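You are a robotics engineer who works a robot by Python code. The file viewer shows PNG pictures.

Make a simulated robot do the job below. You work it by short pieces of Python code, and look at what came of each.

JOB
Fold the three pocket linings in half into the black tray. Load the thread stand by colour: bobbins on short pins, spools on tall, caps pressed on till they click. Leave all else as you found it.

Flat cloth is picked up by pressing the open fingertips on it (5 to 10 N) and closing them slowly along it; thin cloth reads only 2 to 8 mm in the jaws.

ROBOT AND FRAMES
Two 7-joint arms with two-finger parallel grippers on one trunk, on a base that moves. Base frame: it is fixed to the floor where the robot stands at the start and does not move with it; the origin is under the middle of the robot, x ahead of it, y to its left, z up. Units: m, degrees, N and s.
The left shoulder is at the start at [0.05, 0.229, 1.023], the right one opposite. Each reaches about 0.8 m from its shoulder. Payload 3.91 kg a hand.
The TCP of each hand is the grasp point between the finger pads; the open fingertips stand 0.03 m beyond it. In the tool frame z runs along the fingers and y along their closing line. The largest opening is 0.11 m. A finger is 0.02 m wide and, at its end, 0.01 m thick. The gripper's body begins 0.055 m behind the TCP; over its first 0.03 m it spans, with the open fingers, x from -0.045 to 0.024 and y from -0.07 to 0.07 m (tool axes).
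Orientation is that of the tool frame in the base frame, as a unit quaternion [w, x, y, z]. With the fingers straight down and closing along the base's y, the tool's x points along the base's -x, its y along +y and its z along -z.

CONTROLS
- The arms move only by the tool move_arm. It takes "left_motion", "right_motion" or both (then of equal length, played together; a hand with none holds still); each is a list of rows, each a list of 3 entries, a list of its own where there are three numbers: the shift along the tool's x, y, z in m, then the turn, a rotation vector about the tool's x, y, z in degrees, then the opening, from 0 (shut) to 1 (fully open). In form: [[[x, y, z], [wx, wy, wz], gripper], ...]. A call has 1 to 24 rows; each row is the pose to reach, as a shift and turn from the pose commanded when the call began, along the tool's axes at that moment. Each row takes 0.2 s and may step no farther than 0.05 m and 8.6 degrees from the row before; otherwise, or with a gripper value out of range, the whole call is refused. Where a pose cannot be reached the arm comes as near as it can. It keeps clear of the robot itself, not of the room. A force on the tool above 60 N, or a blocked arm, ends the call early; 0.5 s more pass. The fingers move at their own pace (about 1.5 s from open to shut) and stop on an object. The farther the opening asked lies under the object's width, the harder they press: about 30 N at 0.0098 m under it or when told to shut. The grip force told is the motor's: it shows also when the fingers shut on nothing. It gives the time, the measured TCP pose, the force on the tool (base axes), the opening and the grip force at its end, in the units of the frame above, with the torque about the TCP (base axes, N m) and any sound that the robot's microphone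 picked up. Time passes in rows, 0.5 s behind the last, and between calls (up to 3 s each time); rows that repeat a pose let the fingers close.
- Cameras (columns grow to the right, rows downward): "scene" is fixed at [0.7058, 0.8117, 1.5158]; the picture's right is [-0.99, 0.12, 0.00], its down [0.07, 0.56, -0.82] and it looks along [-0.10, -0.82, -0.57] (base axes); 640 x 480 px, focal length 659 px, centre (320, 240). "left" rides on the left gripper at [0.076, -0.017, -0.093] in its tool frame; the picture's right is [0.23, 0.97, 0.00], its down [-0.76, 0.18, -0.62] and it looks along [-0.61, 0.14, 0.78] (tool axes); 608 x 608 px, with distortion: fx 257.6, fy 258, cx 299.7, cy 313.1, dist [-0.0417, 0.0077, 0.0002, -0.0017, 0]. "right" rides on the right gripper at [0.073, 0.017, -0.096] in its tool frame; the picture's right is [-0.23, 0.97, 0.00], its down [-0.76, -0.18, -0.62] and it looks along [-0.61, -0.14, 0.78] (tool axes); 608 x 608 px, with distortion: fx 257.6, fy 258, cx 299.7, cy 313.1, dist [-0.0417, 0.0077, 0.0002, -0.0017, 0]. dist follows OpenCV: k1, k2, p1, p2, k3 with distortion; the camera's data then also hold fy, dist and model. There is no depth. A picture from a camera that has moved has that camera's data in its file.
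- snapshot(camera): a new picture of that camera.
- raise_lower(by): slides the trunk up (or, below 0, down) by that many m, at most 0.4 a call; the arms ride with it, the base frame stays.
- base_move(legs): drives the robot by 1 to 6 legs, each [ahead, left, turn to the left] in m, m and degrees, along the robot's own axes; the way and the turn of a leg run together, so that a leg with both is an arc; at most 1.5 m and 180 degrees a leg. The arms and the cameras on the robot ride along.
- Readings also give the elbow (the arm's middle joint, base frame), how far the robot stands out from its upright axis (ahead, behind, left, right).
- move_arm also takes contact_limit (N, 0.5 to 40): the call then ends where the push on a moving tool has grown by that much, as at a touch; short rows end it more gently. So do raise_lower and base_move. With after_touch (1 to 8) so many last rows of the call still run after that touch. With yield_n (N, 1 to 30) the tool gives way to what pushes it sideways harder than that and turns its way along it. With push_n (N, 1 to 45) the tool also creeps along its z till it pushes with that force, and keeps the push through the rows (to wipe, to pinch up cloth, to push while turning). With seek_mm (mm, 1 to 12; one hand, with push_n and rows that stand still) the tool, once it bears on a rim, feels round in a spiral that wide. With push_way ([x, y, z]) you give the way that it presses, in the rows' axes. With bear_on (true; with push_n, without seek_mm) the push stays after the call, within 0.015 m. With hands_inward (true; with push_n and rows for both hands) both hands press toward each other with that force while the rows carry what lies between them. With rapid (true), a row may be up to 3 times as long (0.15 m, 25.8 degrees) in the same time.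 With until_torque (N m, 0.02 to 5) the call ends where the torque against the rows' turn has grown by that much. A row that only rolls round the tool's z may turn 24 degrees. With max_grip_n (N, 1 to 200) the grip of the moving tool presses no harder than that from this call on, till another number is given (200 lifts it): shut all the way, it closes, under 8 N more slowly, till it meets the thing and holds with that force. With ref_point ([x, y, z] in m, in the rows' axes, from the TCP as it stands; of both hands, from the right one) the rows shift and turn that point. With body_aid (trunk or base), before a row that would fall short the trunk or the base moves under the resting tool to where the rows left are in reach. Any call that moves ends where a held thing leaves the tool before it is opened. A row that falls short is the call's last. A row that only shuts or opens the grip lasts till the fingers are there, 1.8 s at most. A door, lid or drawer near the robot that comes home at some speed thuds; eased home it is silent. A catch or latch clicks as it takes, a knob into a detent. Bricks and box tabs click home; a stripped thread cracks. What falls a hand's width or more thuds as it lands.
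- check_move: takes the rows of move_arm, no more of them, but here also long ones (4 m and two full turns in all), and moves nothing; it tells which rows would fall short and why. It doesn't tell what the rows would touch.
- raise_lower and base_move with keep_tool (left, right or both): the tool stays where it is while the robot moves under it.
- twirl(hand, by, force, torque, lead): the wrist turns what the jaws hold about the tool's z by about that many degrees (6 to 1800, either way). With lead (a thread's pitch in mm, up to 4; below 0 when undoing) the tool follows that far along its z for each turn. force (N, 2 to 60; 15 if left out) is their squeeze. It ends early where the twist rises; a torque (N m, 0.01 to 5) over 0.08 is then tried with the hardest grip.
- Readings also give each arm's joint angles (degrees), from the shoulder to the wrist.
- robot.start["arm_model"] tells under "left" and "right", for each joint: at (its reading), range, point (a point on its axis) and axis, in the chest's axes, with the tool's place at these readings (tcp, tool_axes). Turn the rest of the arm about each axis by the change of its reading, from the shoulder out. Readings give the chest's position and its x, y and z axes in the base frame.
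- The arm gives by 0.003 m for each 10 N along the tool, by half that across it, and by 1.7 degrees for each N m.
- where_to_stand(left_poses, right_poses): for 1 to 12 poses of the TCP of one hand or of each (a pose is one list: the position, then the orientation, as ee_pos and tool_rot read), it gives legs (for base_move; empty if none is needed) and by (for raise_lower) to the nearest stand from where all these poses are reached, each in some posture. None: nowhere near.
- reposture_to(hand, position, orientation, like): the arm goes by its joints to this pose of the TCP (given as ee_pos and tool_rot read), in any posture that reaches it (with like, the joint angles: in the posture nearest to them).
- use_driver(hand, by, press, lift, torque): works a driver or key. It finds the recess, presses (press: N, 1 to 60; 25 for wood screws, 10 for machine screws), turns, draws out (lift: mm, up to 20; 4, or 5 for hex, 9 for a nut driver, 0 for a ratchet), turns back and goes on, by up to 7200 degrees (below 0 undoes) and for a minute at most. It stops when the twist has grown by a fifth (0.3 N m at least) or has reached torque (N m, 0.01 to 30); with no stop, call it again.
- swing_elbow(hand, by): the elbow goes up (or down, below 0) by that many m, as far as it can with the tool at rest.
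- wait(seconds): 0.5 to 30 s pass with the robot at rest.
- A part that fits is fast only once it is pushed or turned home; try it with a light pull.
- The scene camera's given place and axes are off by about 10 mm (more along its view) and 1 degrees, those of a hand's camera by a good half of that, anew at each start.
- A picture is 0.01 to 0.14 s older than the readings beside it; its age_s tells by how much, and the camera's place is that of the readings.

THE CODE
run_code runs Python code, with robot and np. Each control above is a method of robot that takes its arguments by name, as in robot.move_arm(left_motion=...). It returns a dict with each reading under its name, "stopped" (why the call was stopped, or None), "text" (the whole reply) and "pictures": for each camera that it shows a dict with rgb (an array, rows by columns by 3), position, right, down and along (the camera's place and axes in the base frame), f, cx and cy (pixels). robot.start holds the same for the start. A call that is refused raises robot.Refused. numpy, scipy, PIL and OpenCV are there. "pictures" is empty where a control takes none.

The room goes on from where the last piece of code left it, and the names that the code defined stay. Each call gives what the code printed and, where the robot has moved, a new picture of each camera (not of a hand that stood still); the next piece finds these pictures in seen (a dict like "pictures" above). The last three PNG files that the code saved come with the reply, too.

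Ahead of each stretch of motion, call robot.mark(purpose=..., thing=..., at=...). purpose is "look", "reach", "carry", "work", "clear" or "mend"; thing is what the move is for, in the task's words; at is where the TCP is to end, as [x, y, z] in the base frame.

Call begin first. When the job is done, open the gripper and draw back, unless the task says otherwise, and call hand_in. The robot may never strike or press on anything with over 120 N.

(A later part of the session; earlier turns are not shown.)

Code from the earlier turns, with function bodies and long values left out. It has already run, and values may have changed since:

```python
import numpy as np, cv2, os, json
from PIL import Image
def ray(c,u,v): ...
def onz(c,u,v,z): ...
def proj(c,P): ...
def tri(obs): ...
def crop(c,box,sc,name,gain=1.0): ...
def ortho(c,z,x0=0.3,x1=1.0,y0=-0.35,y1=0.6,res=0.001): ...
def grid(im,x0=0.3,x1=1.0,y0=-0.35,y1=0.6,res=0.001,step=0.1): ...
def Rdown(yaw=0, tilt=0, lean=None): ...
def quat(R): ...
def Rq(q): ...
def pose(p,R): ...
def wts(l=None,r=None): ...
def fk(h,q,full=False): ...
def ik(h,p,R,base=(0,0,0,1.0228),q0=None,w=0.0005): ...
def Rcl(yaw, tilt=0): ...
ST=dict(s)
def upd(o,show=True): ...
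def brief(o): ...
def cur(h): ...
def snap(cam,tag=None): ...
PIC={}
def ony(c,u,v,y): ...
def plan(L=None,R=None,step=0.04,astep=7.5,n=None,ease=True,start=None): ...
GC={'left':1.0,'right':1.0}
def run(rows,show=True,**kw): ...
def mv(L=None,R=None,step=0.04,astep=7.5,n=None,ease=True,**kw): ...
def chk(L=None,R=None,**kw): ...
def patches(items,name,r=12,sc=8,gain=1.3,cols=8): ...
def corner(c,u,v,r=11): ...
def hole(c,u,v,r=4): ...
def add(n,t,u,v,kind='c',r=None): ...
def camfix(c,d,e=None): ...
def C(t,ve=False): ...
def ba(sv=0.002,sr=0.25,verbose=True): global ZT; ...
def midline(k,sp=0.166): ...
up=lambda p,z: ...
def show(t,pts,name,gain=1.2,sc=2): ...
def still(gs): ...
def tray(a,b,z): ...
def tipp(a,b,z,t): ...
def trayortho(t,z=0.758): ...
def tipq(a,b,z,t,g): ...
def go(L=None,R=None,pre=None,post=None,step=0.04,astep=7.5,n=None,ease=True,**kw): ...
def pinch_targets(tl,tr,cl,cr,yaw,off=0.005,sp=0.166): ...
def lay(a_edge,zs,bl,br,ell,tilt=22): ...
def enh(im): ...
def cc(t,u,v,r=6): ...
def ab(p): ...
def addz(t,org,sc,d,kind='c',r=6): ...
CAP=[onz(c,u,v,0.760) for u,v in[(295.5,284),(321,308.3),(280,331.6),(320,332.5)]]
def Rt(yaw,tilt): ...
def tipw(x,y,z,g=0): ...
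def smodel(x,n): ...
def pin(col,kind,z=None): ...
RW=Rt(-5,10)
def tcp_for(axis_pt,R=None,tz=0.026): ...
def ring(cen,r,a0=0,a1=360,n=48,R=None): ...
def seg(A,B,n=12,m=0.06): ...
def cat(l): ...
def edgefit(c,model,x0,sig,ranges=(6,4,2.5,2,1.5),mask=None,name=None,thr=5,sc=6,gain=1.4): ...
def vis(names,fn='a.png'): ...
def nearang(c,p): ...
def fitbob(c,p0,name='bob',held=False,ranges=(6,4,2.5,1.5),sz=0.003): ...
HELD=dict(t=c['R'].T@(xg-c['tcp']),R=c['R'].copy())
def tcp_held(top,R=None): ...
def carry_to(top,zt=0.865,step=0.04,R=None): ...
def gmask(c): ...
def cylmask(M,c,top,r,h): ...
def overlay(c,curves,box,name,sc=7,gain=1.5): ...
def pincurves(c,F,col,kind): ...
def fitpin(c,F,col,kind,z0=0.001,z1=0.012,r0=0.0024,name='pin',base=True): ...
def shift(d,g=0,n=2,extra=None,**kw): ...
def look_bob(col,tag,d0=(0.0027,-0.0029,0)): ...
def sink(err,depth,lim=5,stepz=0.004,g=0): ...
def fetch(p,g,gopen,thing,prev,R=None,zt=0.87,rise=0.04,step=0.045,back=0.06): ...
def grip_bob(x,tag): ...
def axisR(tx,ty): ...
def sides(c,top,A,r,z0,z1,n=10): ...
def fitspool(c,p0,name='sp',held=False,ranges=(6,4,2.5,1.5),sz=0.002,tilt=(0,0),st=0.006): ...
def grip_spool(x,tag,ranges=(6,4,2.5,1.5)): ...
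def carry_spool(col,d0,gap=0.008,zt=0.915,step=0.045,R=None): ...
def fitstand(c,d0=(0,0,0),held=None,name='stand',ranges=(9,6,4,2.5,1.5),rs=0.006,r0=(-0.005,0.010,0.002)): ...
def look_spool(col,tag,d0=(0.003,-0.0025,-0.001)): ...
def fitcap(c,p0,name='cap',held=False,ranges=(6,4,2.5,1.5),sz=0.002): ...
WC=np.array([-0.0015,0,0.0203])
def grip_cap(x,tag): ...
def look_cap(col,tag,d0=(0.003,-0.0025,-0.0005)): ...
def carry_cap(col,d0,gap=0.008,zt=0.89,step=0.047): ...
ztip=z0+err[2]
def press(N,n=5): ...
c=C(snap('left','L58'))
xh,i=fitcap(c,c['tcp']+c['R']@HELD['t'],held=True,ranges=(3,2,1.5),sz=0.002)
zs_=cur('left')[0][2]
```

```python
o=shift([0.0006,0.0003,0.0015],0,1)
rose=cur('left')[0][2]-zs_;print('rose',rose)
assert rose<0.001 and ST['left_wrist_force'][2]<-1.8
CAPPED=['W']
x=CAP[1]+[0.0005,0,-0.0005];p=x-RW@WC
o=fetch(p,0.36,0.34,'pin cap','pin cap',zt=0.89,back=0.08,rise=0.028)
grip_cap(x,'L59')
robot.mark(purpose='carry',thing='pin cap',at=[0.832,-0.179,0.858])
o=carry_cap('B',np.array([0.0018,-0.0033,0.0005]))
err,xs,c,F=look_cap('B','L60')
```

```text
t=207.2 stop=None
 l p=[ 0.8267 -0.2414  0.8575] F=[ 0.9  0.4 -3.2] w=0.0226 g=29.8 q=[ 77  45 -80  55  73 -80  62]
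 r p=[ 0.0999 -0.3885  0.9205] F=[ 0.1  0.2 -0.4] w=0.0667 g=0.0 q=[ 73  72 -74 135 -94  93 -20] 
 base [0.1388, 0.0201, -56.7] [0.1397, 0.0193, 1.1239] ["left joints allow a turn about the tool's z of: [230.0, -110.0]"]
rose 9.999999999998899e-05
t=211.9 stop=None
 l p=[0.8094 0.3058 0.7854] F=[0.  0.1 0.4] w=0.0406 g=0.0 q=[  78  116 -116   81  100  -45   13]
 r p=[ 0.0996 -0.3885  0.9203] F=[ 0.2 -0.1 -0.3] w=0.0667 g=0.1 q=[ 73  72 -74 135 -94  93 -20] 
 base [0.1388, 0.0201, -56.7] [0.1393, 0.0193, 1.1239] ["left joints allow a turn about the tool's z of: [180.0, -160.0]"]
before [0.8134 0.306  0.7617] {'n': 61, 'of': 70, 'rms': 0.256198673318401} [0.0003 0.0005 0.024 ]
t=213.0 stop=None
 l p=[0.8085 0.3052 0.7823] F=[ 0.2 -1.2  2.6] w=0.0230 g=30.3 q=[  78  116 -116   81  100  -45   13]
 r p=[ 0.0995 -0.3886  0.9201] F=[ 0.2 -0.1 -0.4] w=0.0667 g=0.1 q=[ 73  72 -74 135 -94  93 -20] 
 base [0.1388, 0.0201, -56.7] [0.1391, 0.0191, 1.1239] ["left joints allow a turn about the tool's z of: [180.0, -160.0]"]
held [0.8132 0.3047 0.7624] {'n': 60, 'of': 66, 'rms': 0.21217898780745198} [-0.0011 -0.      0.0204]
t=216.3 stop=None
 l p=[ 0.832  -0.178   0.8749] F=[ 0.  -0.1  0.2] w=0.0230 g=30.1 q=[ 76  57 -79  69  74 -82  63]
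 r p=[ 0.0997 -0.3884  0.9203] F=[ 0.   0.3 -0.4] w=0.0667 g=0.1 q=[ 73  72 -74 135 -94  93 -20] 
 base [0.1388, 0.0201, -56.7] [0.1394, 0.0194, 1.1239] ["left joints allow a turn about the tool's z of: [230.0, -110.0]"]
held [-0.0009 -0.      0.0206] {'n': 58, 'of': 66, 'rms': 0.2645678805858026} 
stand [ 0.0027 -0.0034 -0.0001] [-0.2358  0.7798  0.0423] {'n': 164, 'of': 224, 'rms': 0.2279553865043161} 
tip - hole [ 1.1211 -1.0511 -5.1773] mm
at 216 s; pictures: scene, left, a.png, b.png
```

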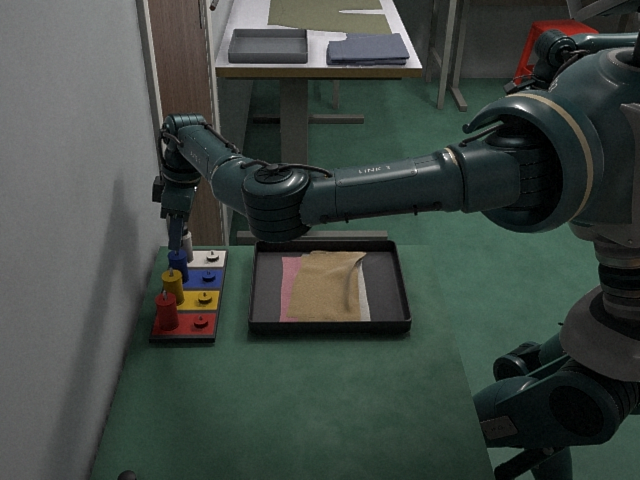

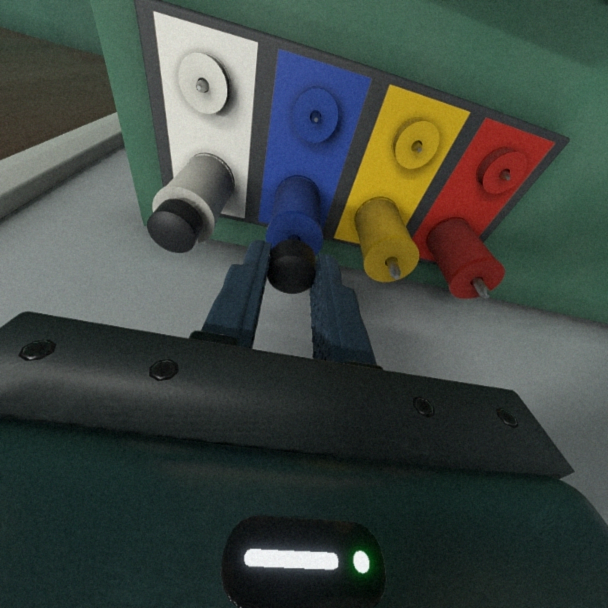

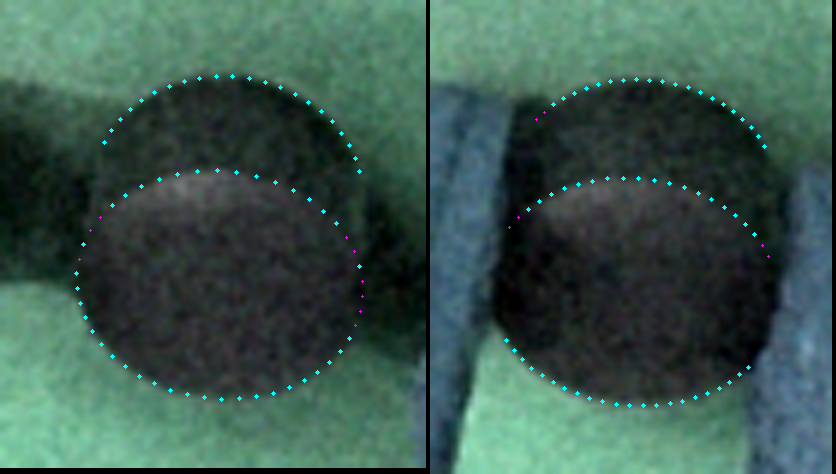

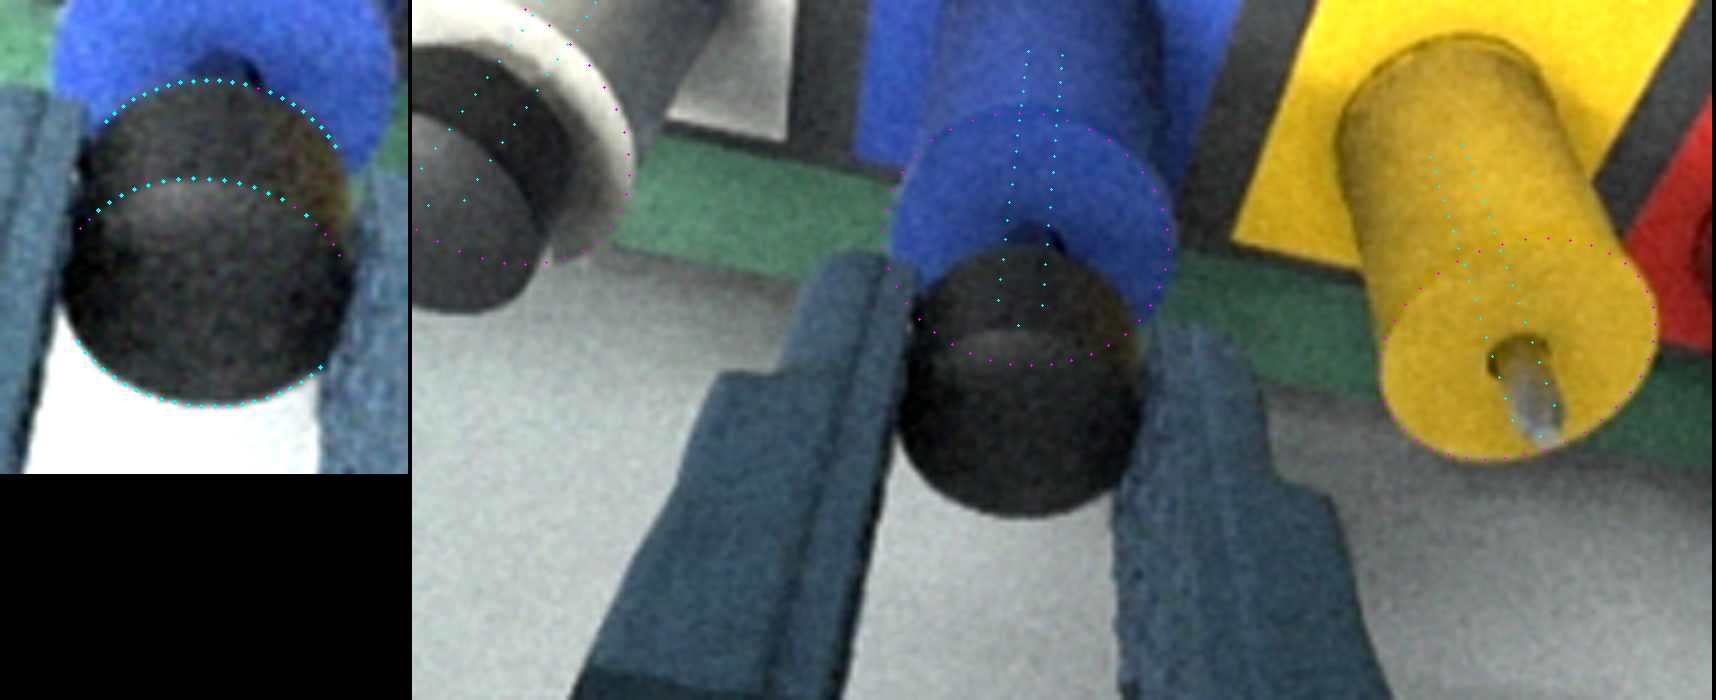

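```python
def seat(col,err,tag):
    a=cur('left')[0];robot.mark(purpose='work',thing='pin cap',at=[float(a[0]+err[0]),float(a[1]+err[1]),float(a[2]+err[2]-0.012)])
    assert np.abs(err[:2]).max()<0.0035 and err[2]<-0.003
    ztip=a[2]+err[2];o=sink(err,-err[2]+0.0135,lim=5,stepz=0.0022);t=o['text']
    on=ztip-cur('left')[0][2];print('on by',on);assert on>0.008
    o=press(20,4);t+=o['text'];print('on by',ztip-cur('left')[0][2]);assert 'heard' in t
    z=cur('left')[0][2];Fz=ST['left_wrist_force'][2]
    o=shift([0.0005,0,(Fz+3)*0.00057],0,3);rose=cur('left')[0][2]-z;print('rose',rose,'F',ST['left_wrist_force'])
    snap('left',tag);return rose,ST['left_wrist_force'][2]
r=seat('B',err,'L61')
```

```text
t=218.3 stop=None
 l p=[ 0.8336 -0.1791  0.8583] F=[-0.1  0.5  3.6] w=0.0230 g=30.1 q=[ 74  56 -79  67  74 -80  63]
 r p=[ 0.0994 -0.3884  0.9203] F=[ 0.2  0.2 -0.4] w=0.0667 g=0.0 q=[ 73  72 -74 135 -94  93 -20] 
 base [0.1388, 0.0201, -56.7] [0.1393, 0.0193, 1.1239] ["left joints allow a turn about the tool's z of: [230.0, -110.0]"]
sank 0.0166 of 0.0187
on by 0.01142273918367076
t=219.3 stop=None
 l p=[ 0.8336 -0.1787  0.8571] F=[-0.8  3.4 19.6] w=0.0230 g=30.6 q=[ 74  56 -78  67  73 -80  63]
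 r p=[ 0.0983 -0.388   0.9203] F=[ 0.1  0.1 -0.4] w=0.0667 g=0.0 q=[ 73  72 -74 135 -95  93 -20] 
 base [0.1388, 0.0201, -56.7] [0.1376, 0.02, 1.1239] ["left joints allow a turn about the tool's z of: [230.0, -110.0]", 'heard: snap']
on by 0.01262273918367074
t=220.2 stop=None
 l p=[ 0.8339 -0.1788  0.8572] F=[ 0.2  1.4 -3.2] w=0.0230 g=30.0 q=[ 74  56 -78  67  74 -80  63]
 r p=[ 0.1001 -0.3884  0.9205] F=[ 0.2  0.3 -0.3] w=0.0667 g=0.0 q=[ 73  72 -74 135 -94  93 -20] 
 base [0.1388, 0.0201, -56.7] [0.1398, 0.0192, 1.1236] ["left joints allow a turn about the tool's z of: [230.0, -110.0]"]
rose 9.999999999998899e-05 F [0.2, 1.4, -3.2]
at 220 s; pictures: scene, left
```

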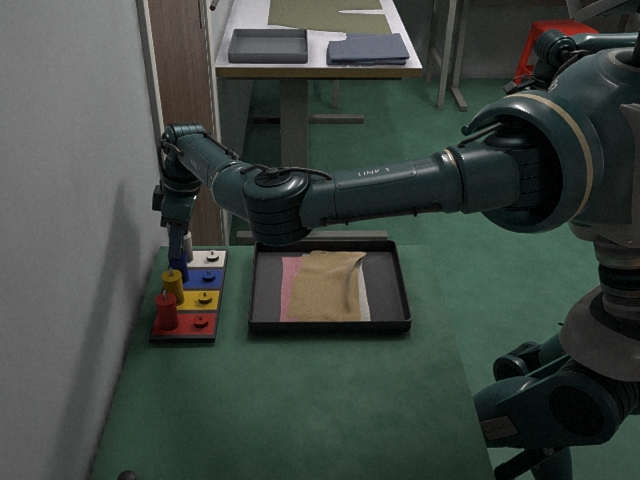

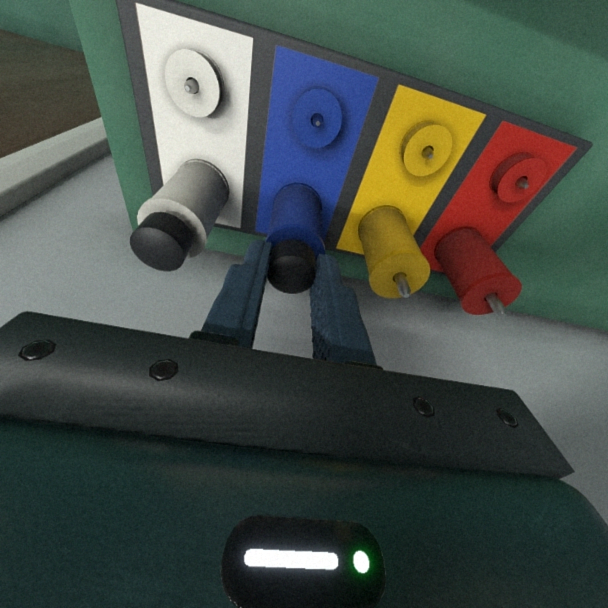

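```python
WC=np.array([-0.0015,0,0.0212])
x=CAP[3]+[0.0,0,-0.0005];p=x-RW@WC+[0,0,-0.0018]
o=fetch(p,0.36,0.34,'pin cap','pin cap',zt=0.89,back=0.08,rise=0.028)
grip_cap(x,'L62')
robot.mark(purpose='carry',thing='pin cap',at=[0.838,-0.116,0.858])
o=carry_cap('Y',np.array([0.0022,-0.0035,0.0008]))
err,xs,c,F=look_cap('Y','L63')
```

```text
t=225.0 stop=None
 l p=[0.8633 0.324  0.7822] F=[-0.2  1.5  2.2] w=0.0406 g=0.0 q=[  78  105 -120   61  117  -46   -2]
 r p=[ 0.0997 -0.3884  0.9203] F=[ 0.   0.1 -0.2] w=0.0667 g=0.0 q=[ 73  72 -74 135 -95  93 -20] 
 base [0.1388, 0.0201, -56.7] [0.1394, 0.0191, 1.1246] ["left joints allow a turn about the tool's z of: [170.0, -180.0]"]
before [0.8712 0.3226 0.7616] {'n': 65, 'of': 70, 'rms': 0.2219042263509089} [-0.0043 -0.0005  0.0217]
t=226.1 stop=None
 l p=[0.866  0.3214 0.782 ] F=[-1.1 -1.7  2.4] w=0.0226 g=29.7 q=[  78  104 -120   60  118  -46   -2]
 r p=[ 0.0997 -0.3886  0.9202] F=[ 0.1  0.1 -0.4] w=0.0667 g=0.1 q=[ 73  72 -74 135 -95  93 -20] 
 base [0.1388, 0.0201, -56.7] [0.1394, 0.0189, 1.1245] ["left joints allow a turn about the tool's z of: [170.0, -180.0]"]
held [0.8717 0.3207 0.762 ] {'n': 58, 'of': 66, 'rms': 0.20900504157915734} [-0.0021  0.      0.0207]
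t=229.1 stop=None
 l p=[ 0.8391 -0.1163  0.8752] F=[0.  0.4 0. ] w=0.0222 g=30.3 q=[ 74  68 -78  77  76 -80  62]
 r p=[ 0.0999 -0.3885  0.9203] F=[ 0.  -0.2 -0.2] w=0.0667 g=0.0 q=[ 73  72 -74 135 -94  93 -20] 
 base [0.1388, 0.0201, -56.7] [0.1396, 0.0193, 1.124] ["left joints allow a turn about the tool's z of: [230.0, -110.0]"]
held [-0.0026 -0.0001  0.0211] {'n': 58, 'of': 66, 'rms': 0.22826530830575295} 
stand [ 0.0033 -0.0034 -0.    ] [-0.2522  0.6587  0.0099] {'n': 158, 'of': 224, 'rms': 0.23582125613308436} 
tip - hole [-1.6984 -0.0716 -5.0995] mm
at 229 s; pictures: scene, left, a.png, b.png
```

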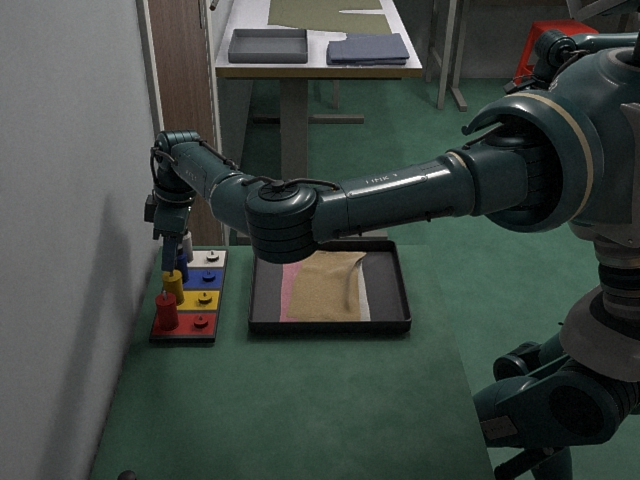

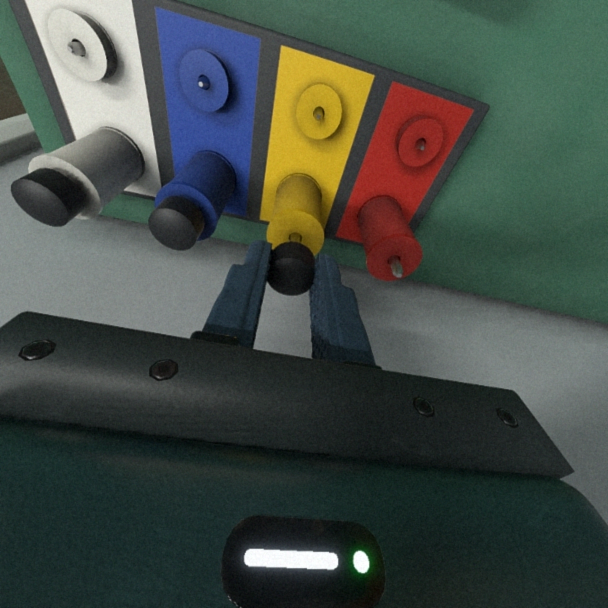

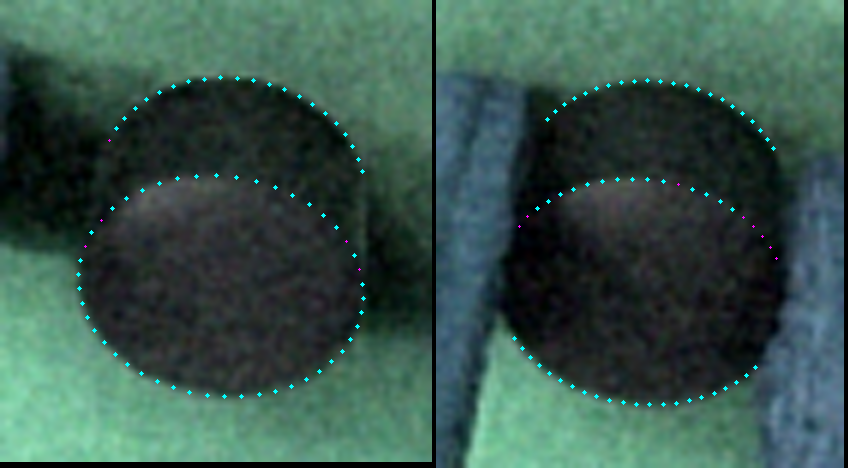

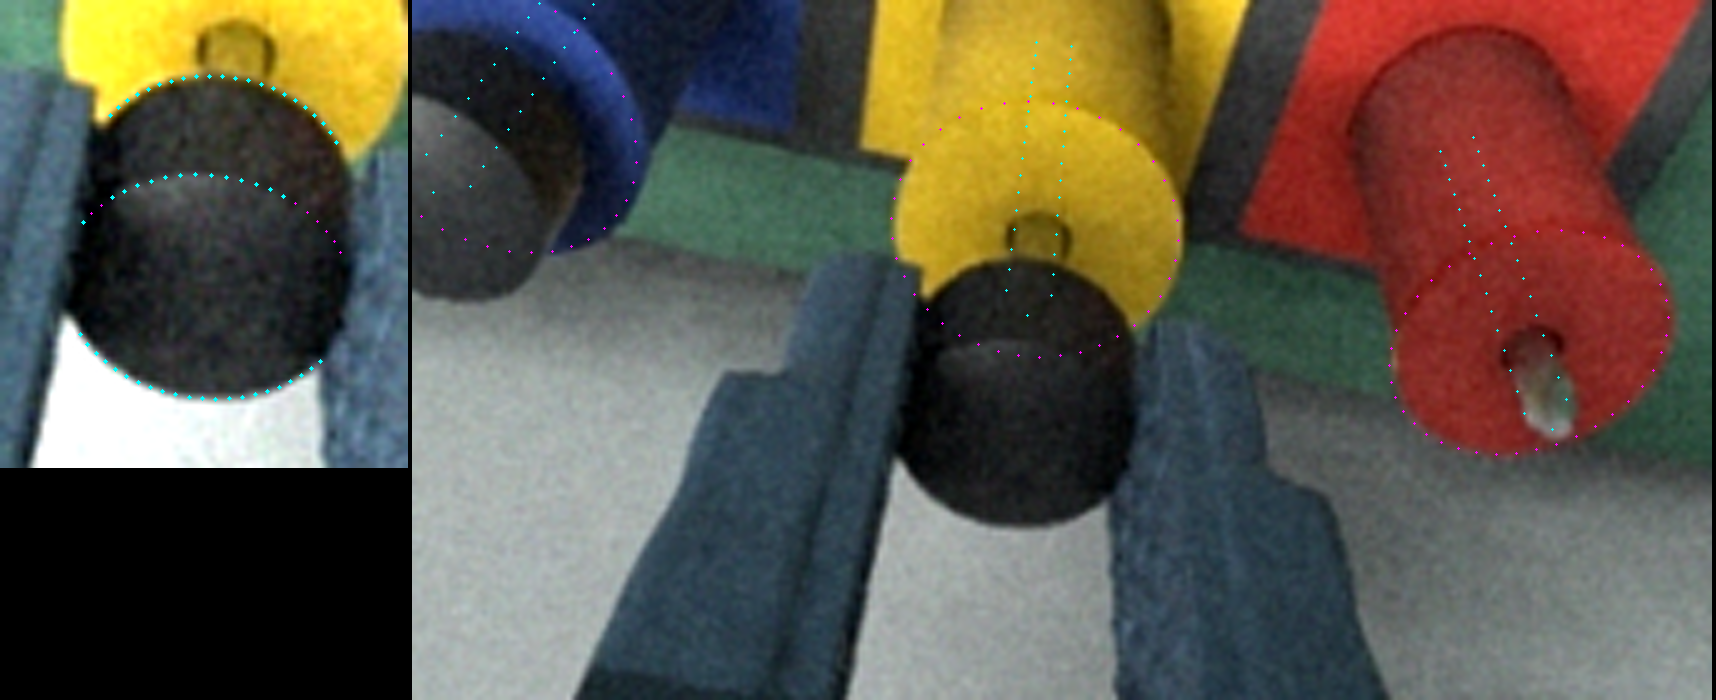

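```python
r=seat('Y',err,'L64')
assert r[0]<0.001 and r[1]<-1.8
WC=np.array([-0.0015,0,0.0226])
x=CAP[2]+[0.0,0,-0.0007];p=x-RW@WC+[0,0,-0.001]
o=fetch(p,0.36,0.34,'pin cap','pin cap',zt=0.89,back=0.08,rise=0.028)
grip_cap(x,'L65')
robot.mark(purpose='carry',thing='pin cap',at=[0.843,-0.053,0.858])
o=carry_cap('R',np.array([0.003,-0.0033,0.0008]))
err,xs,c,F=look_cap('R','L66')
```

```text
t=231.9 stop=stopped in row 9 (left hand): the force on the tool changed by as much as was asked; the commanded pose now lies on the row's line, as far along as the tool got
 l p=[ 0.8375 -0.1159  0.8586] F=[0.9 0.2 0.9] w=0.0222 g=30.0 q=[ 72  68 -79  77  75 -78  62]
 r p=[ 0.0998 -0.3884  0.9203] F=[ 0.1 -0.2 -0.3] w=0.0667 g=0.2 q=[ 73  72 -74 135 -94  93 -20] 
 base [0.1388, 0.0201, -56.7] [0.1395, 0.0194, 1.1239] ["left joints allow a turn about the tool's z of: [230.0, -110.0]", "stopped in row 9 (left hand): the force on the tool changed by as much as was asked; the commanded pose now lies on the row's line, as far along as the tool got"]
sank 0.0166 of 0.0186
on by 0.01150052308873406
t=232.9 stop=None
 l p=[ 0.8379 -0.1159  0.857 ] F=[ 1.5  3.4 18.8] w=0.0222 g=30.0 q=[ 71  68 -78  77  75 -77  62]
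 r p=[ 0.0984 -0.3881  0.9203] F=[ 0.1  0.  -0.4] w=0.0667 g=0.1 q=[ 73  72 -74 135 -95  93 -20] 
 base [0.1388, 0.0201, -56.7] [0.1378, 0.0196, 1.1244] ["left joints allow a turn about the tool's z of: [230.0, -110.0]", 'heard: snap']
on by 0.013100523088734106
t=233.7 stop=None
 l p=[ 0.8381 -0.1161  0.8571] F=[ 0.3  2.2 -1.2] w=0.0222 g=29.9 q=[ 71  68 -78  77  75 -78  62]
 r p=[ 0.1    -0.3883  0.9204] F=[ 0.2 -0.1 -0.4] w=0.0667 g=0.0 q=[ 73  72 -74 135 -94  93 -20] 
 base [0.1388, 0.0201, -56.7] [0.14, 0.0193, 1.1238] ["left joints allow a turn about the tool's z of: [230.0, -110.0]"]
rose 9.999999999998899e-05 F [0.3, 2.2, -1.2]
Traceback (most recent call last):
  File "code82", line 3, in <module>
    assert r[0]<0.001 and r[1]<-1.8
           ^^^^^^^^^^^^^^^^^^^^^^^^
AssertionError
at 234 s; pictures: scene, left
```

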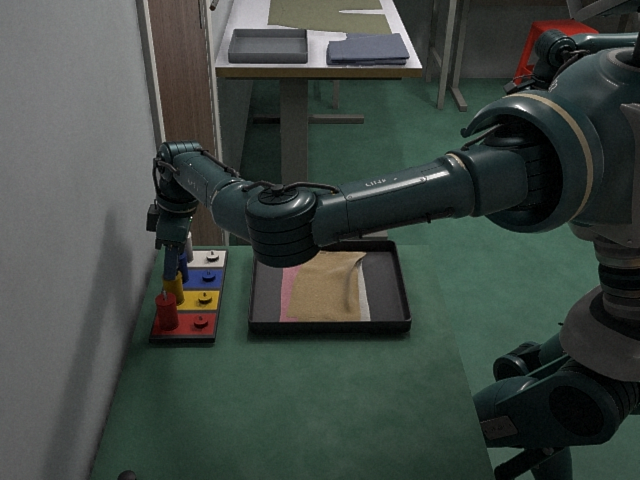

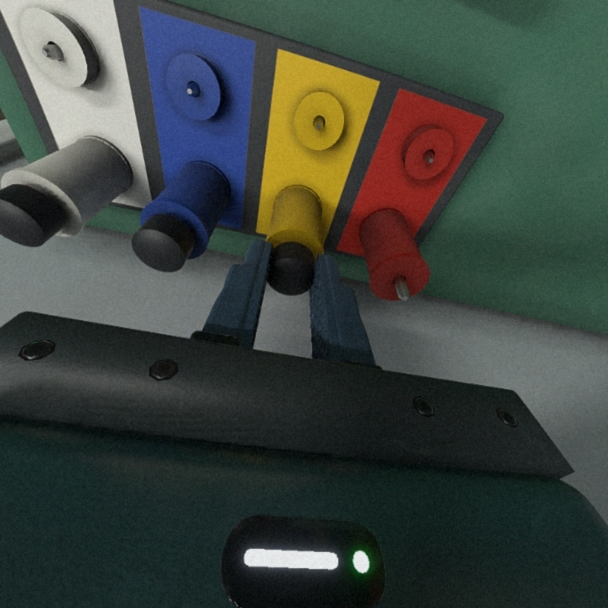

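```python
z=cur('left')[0][2];o=shift([0,0.0006,0.0012],0,1)
assert cur('left')[0][2]-z<0.0008 and ST['left_wrist_force'][2]<-1.8
WC=np.array([-0.0015,0,0.0226])
x=CAP[2]+[0.001,0,-0.0007];p=x-RW@WC+[0,0,-0.001]
o=fetch(p,0.36,0.34,'pin cap','pin cap',zt=0.89,back=0.08,rise=0.028)
grip_cap(x,'L65')
robot.mark(purpose='carry',thing='pin cap',at=[0.843,-0.053,0.858])
o=carry_cap('R',np.array([0.003,-0.0033,0.0008]))
err,xs,c,F=look_cap('R','L66')
```

```text
t=234.0 stop=None
 l p=[ 0.8381 -0.116   0.8571] F=[ 0.8  0.2 -4.4] w=0.0222 g=29.9 q=[ 71  68 -78  77  76 -78  62]
 r p=[ 0.1001 -0.3884  0.9207] F=[-0.1 -0.1 -0.4] w=0.0667 g=0.0 q=[ 73  72 -74 135 -94  93 -20] 
 base [0.1387, 0.0201, -56.7] [0.1401, 0.0193, 1.1239] ["left joints allow a turn about the tool's z of: [230.0, -110.0]"]
t=237.9 stop=None
 l p=[0.8836 0.248  0.7857] F=[-0.1 -0.1 -0.2] w=0.0402 g=0.1 q=[  66   99 -105   65  110  -47   12]
 r p=[ 0.0999 -0.3885  0.9203] F=[ 0.3 -0.1 -0.2] w=0.0667 g=0.0 q=[ 73  72 -74 135 -94  93 -20] 
 base [0.1388, 0.0201, -56.7] [0.1398, 0.0192, 1.1238] ["left joints allow a turn about the tool's z of: [180.0, -160.0]"]
before [0.8869 0.2471 0.7607] {'n': 58, 'of': 70, 'rms': 0.24640312906690953} [ 0.0011 -0.0007  0.0252]
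t=238.9 stop=None
 l p=[0.8815 0.247  0.7833] F=[0.4 0.3 2.7] w=0.0230 g=29.8 q=[  65   99 -106   66  110  -46   13]
 r p=[ 0.0997 -0.3885  0.9203] F=[ 0.4  0.1 -0.4] w=0.0667 g=0.1 q=[ 73  72 -74 135 -94  93 -20] 
 base [0.1388, 0.0201, -56.7] [0.1396, 0.0191, 1.1238] ["left joints allow a turn about the tool's z of: [180.0, -160.0]"]
held [0.8868 0.2465 0.7611] {'n': 59, 'of': 66, 'rms': 0.18781560415166418} [-0.0013 -0.0001  0.0228]
t=241.4 stop=None
 l p=[ 0.8436 -0.0537  0.8812] F=[-0.3  0.1 -0.2] w=0.0230 g=30.1 q=[ 70  78 -76  84  78 -78  58]
 r p=[ 0.1    -0.3885  0.9203] F=[ 0.2  0.  -0.2] w=0.0667 g=0.0 q=[ 73  72 -74 135 -95  93 -20] 
 base [0.1388, 0.0201, -56.7] [0.1399, 0.0192, 1.1248] ["left joints allow a turn about the tool's z of: [230.0, -110.0]"]
held [-0.0013  0.0001  0.0235] {'n': 59, 'of': 66, 'rms': 0.20830739639496706} 
stand [ 0.0037 -0.0028  0.0004] [-0.2801  0.5915  0.0101] {'n': 125, 'of': 224, 'rms': 0.27005015677184} 
tip - hole [ 0.4297  0.1967 -8.1374] mm
at 241 s; pictures: scene, left, a.png, b.png
```

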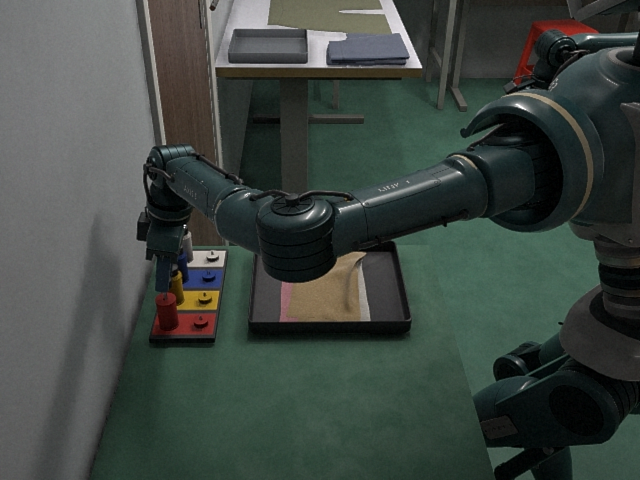

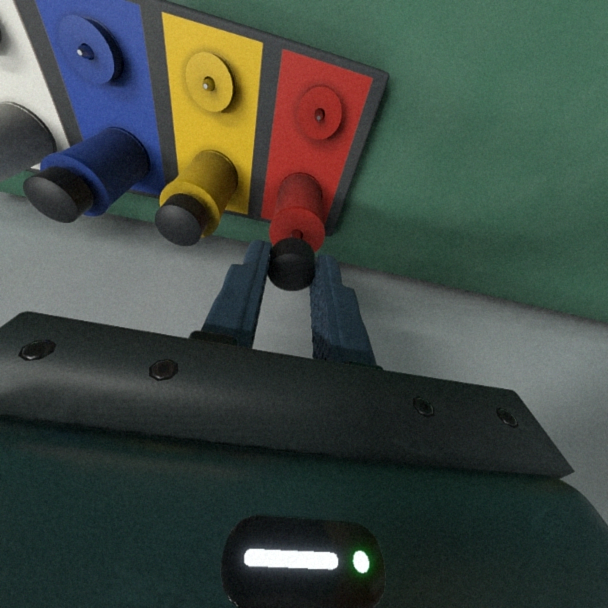

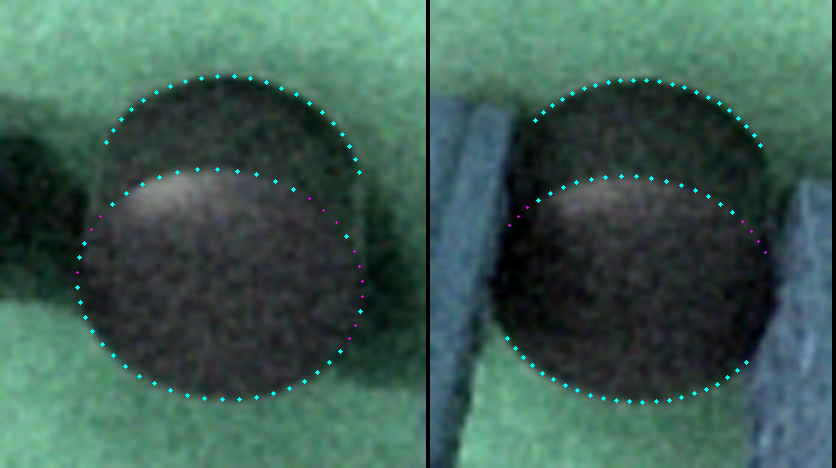

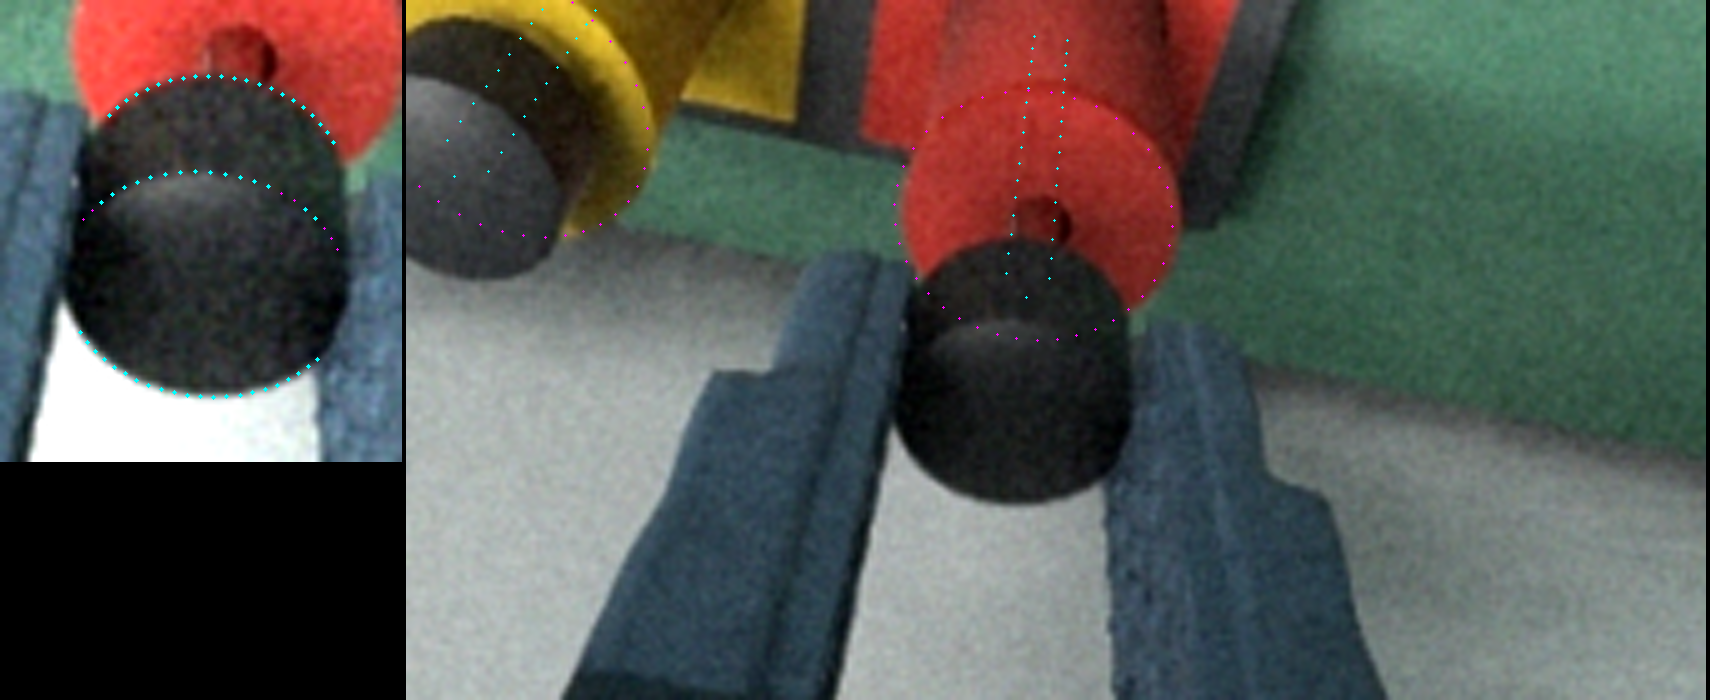

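```python
def seat(col,err,tag):
    a=cur('left')[0];robot.mark(purpose='work',thing='pin cap',at=[float(a[0]+err[0]),float(a[1]+err[1]),float(a[2]+err[2]-0.012)])
    ztip=a[2]+err[2];o=sink(err,-err[2]+0.0135,lim=5,stepz=0.0025);t=o['text']
    on=ztip-cur('left')[0][2];print('on by',on);assert on>0.008
    o=press(20,4);t+=o['text'];print('on by',ztip-cur('left')[0][2]);assert 'heard' in t
    z=cur('left')[0][2];Fz=ST['left_wrist_force'][2]
    o=shift([0.0005,0.0004,(Fz+3)*0.0006],0,3);rose=cur('left')[0][2]-z;print('rose',rose,'F',ST['left_wrist_force'])
    snap('left',tag);return rose,ST['left_wrist_force'][2]
r=seat('R',err+[0,0.0002,0],'L67')
```

```text
t=243.5 stop=None
 l p=[ 0.8445 -0.053   0.8604] F=[ 2.8 -1.   1.7] w=0.0230 g=30.2 q=[ 68  78 -77  83  78 -75  59]
 r p=[ 0.0999 -0.3885  0.9203] F=[ 0.3 -0.1 -0.4] w=0.0667 g=0.0 q=[ 73  72 -74 135 -95  93 -20] 
 base [0.1388, 0.0201, -56.7] [0.1398, 0.0191, 1.1248] ["left joints allow a turn about the tool's z of: [230.0, -110.0]"]
sank 0.0208 of 0.0216
on by 0.01266258477603166
t=244.7 stop=None
 l p=[ 0.8447 -0.0531  0.8592] F=[ 1.2  2.6 20.3] w=0.0230 g=29.7 q=[ 67  77 -77  82  77 -74  59]
 r p=[ 0.0984 -0.3881  0.9199] F=[ 0.4  0.  -0.2] w=0.0667 g=0.0 q=[ 72  72 -74 135 -95  93 -20] 
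 base [0.1388, 0.0201, -56.7] [0.138, 0.0195, 1.1249] ["left joints allow a turn about the tool's z of: [230.0, -110.0]", 'heard: snap']
on by 0.01386258477603175
t=245.5 stop=None
 l p=[ 0.845  -0.0533  0.8592] F=[ 3.7 -2.2 -4.9] w=0.0230 g=30.0 q=[ 68  77 -76  83  77 -75  58]
 r p=[ 0.1003 -0.3884  0.9203] F=[ 0.4 -0.1 -0.1] w=0.0667 g=0.2 q=[ 73  72 -74 135 -95  93 -20] 
 base [0.1388, 0.02, -56.7] [0.1405, 0.019, 1.1241] ["left joints allow a turn about the tool's z of: [230.0, -110.0]"]
rose 0.0 F [3.7, -2.2, -4.9]
at 246 s; pictures: scene, left
```

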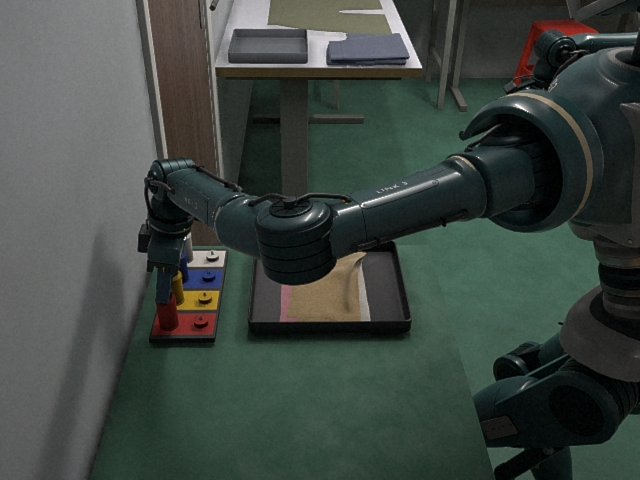

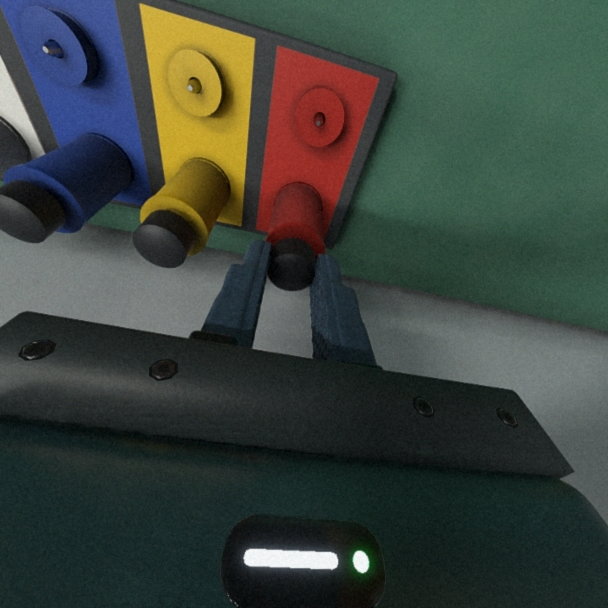

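```python
a,Ra=cur('left');GC['left']=0.34
robot.mark(purpose='clear',thing='thread stand',at=[0.62,-0.11,1.0])
o=go([(a+[0,0,0.03],Ra,0.34),(a+[-0.06,-0.01,0.085],Ra,0.7),(np.array([0.62,-0.11,1.0]),Rt(-5,8),1.0)],pre=[0.34],step=0.04)
for k in('left','scene'): snap(k,k[0].upper()+'68')
crop(PIC['S68'],(135,215,425,350),5,'a.png',1.4)
crop(PIC['L68'],(130,0,500,380),3.2,'b.png',1.4)
Image.fromarray(np.hstack([trayortho(t,0.763) for t in('L68','S68')])).save('c.png')
```

```text
t=249.1 stop=None
 l p=[ 0.6197 -0.1096  1.0045] F=[-0.1  0.1 -0.2] w=0.1096 g=0.2 q=[  83   73  -68  124   89 -105  100]
 r p=[ 0.0998 -0.3881  0.9202] F=[ 0.2  0.  -0.5] w=0.0667 g=0.0 q=[ 73  72 -74 135 -94  93 -20] 
 base [0.1388, 0.0201, -56.7] [0.1397, 0.0192, 1.1231] ["left joints allow a turn about the tool's z of: [270.0, -70.0]"]
at 249 s; pictures: scene, left, a.png, b.png, c.png
```

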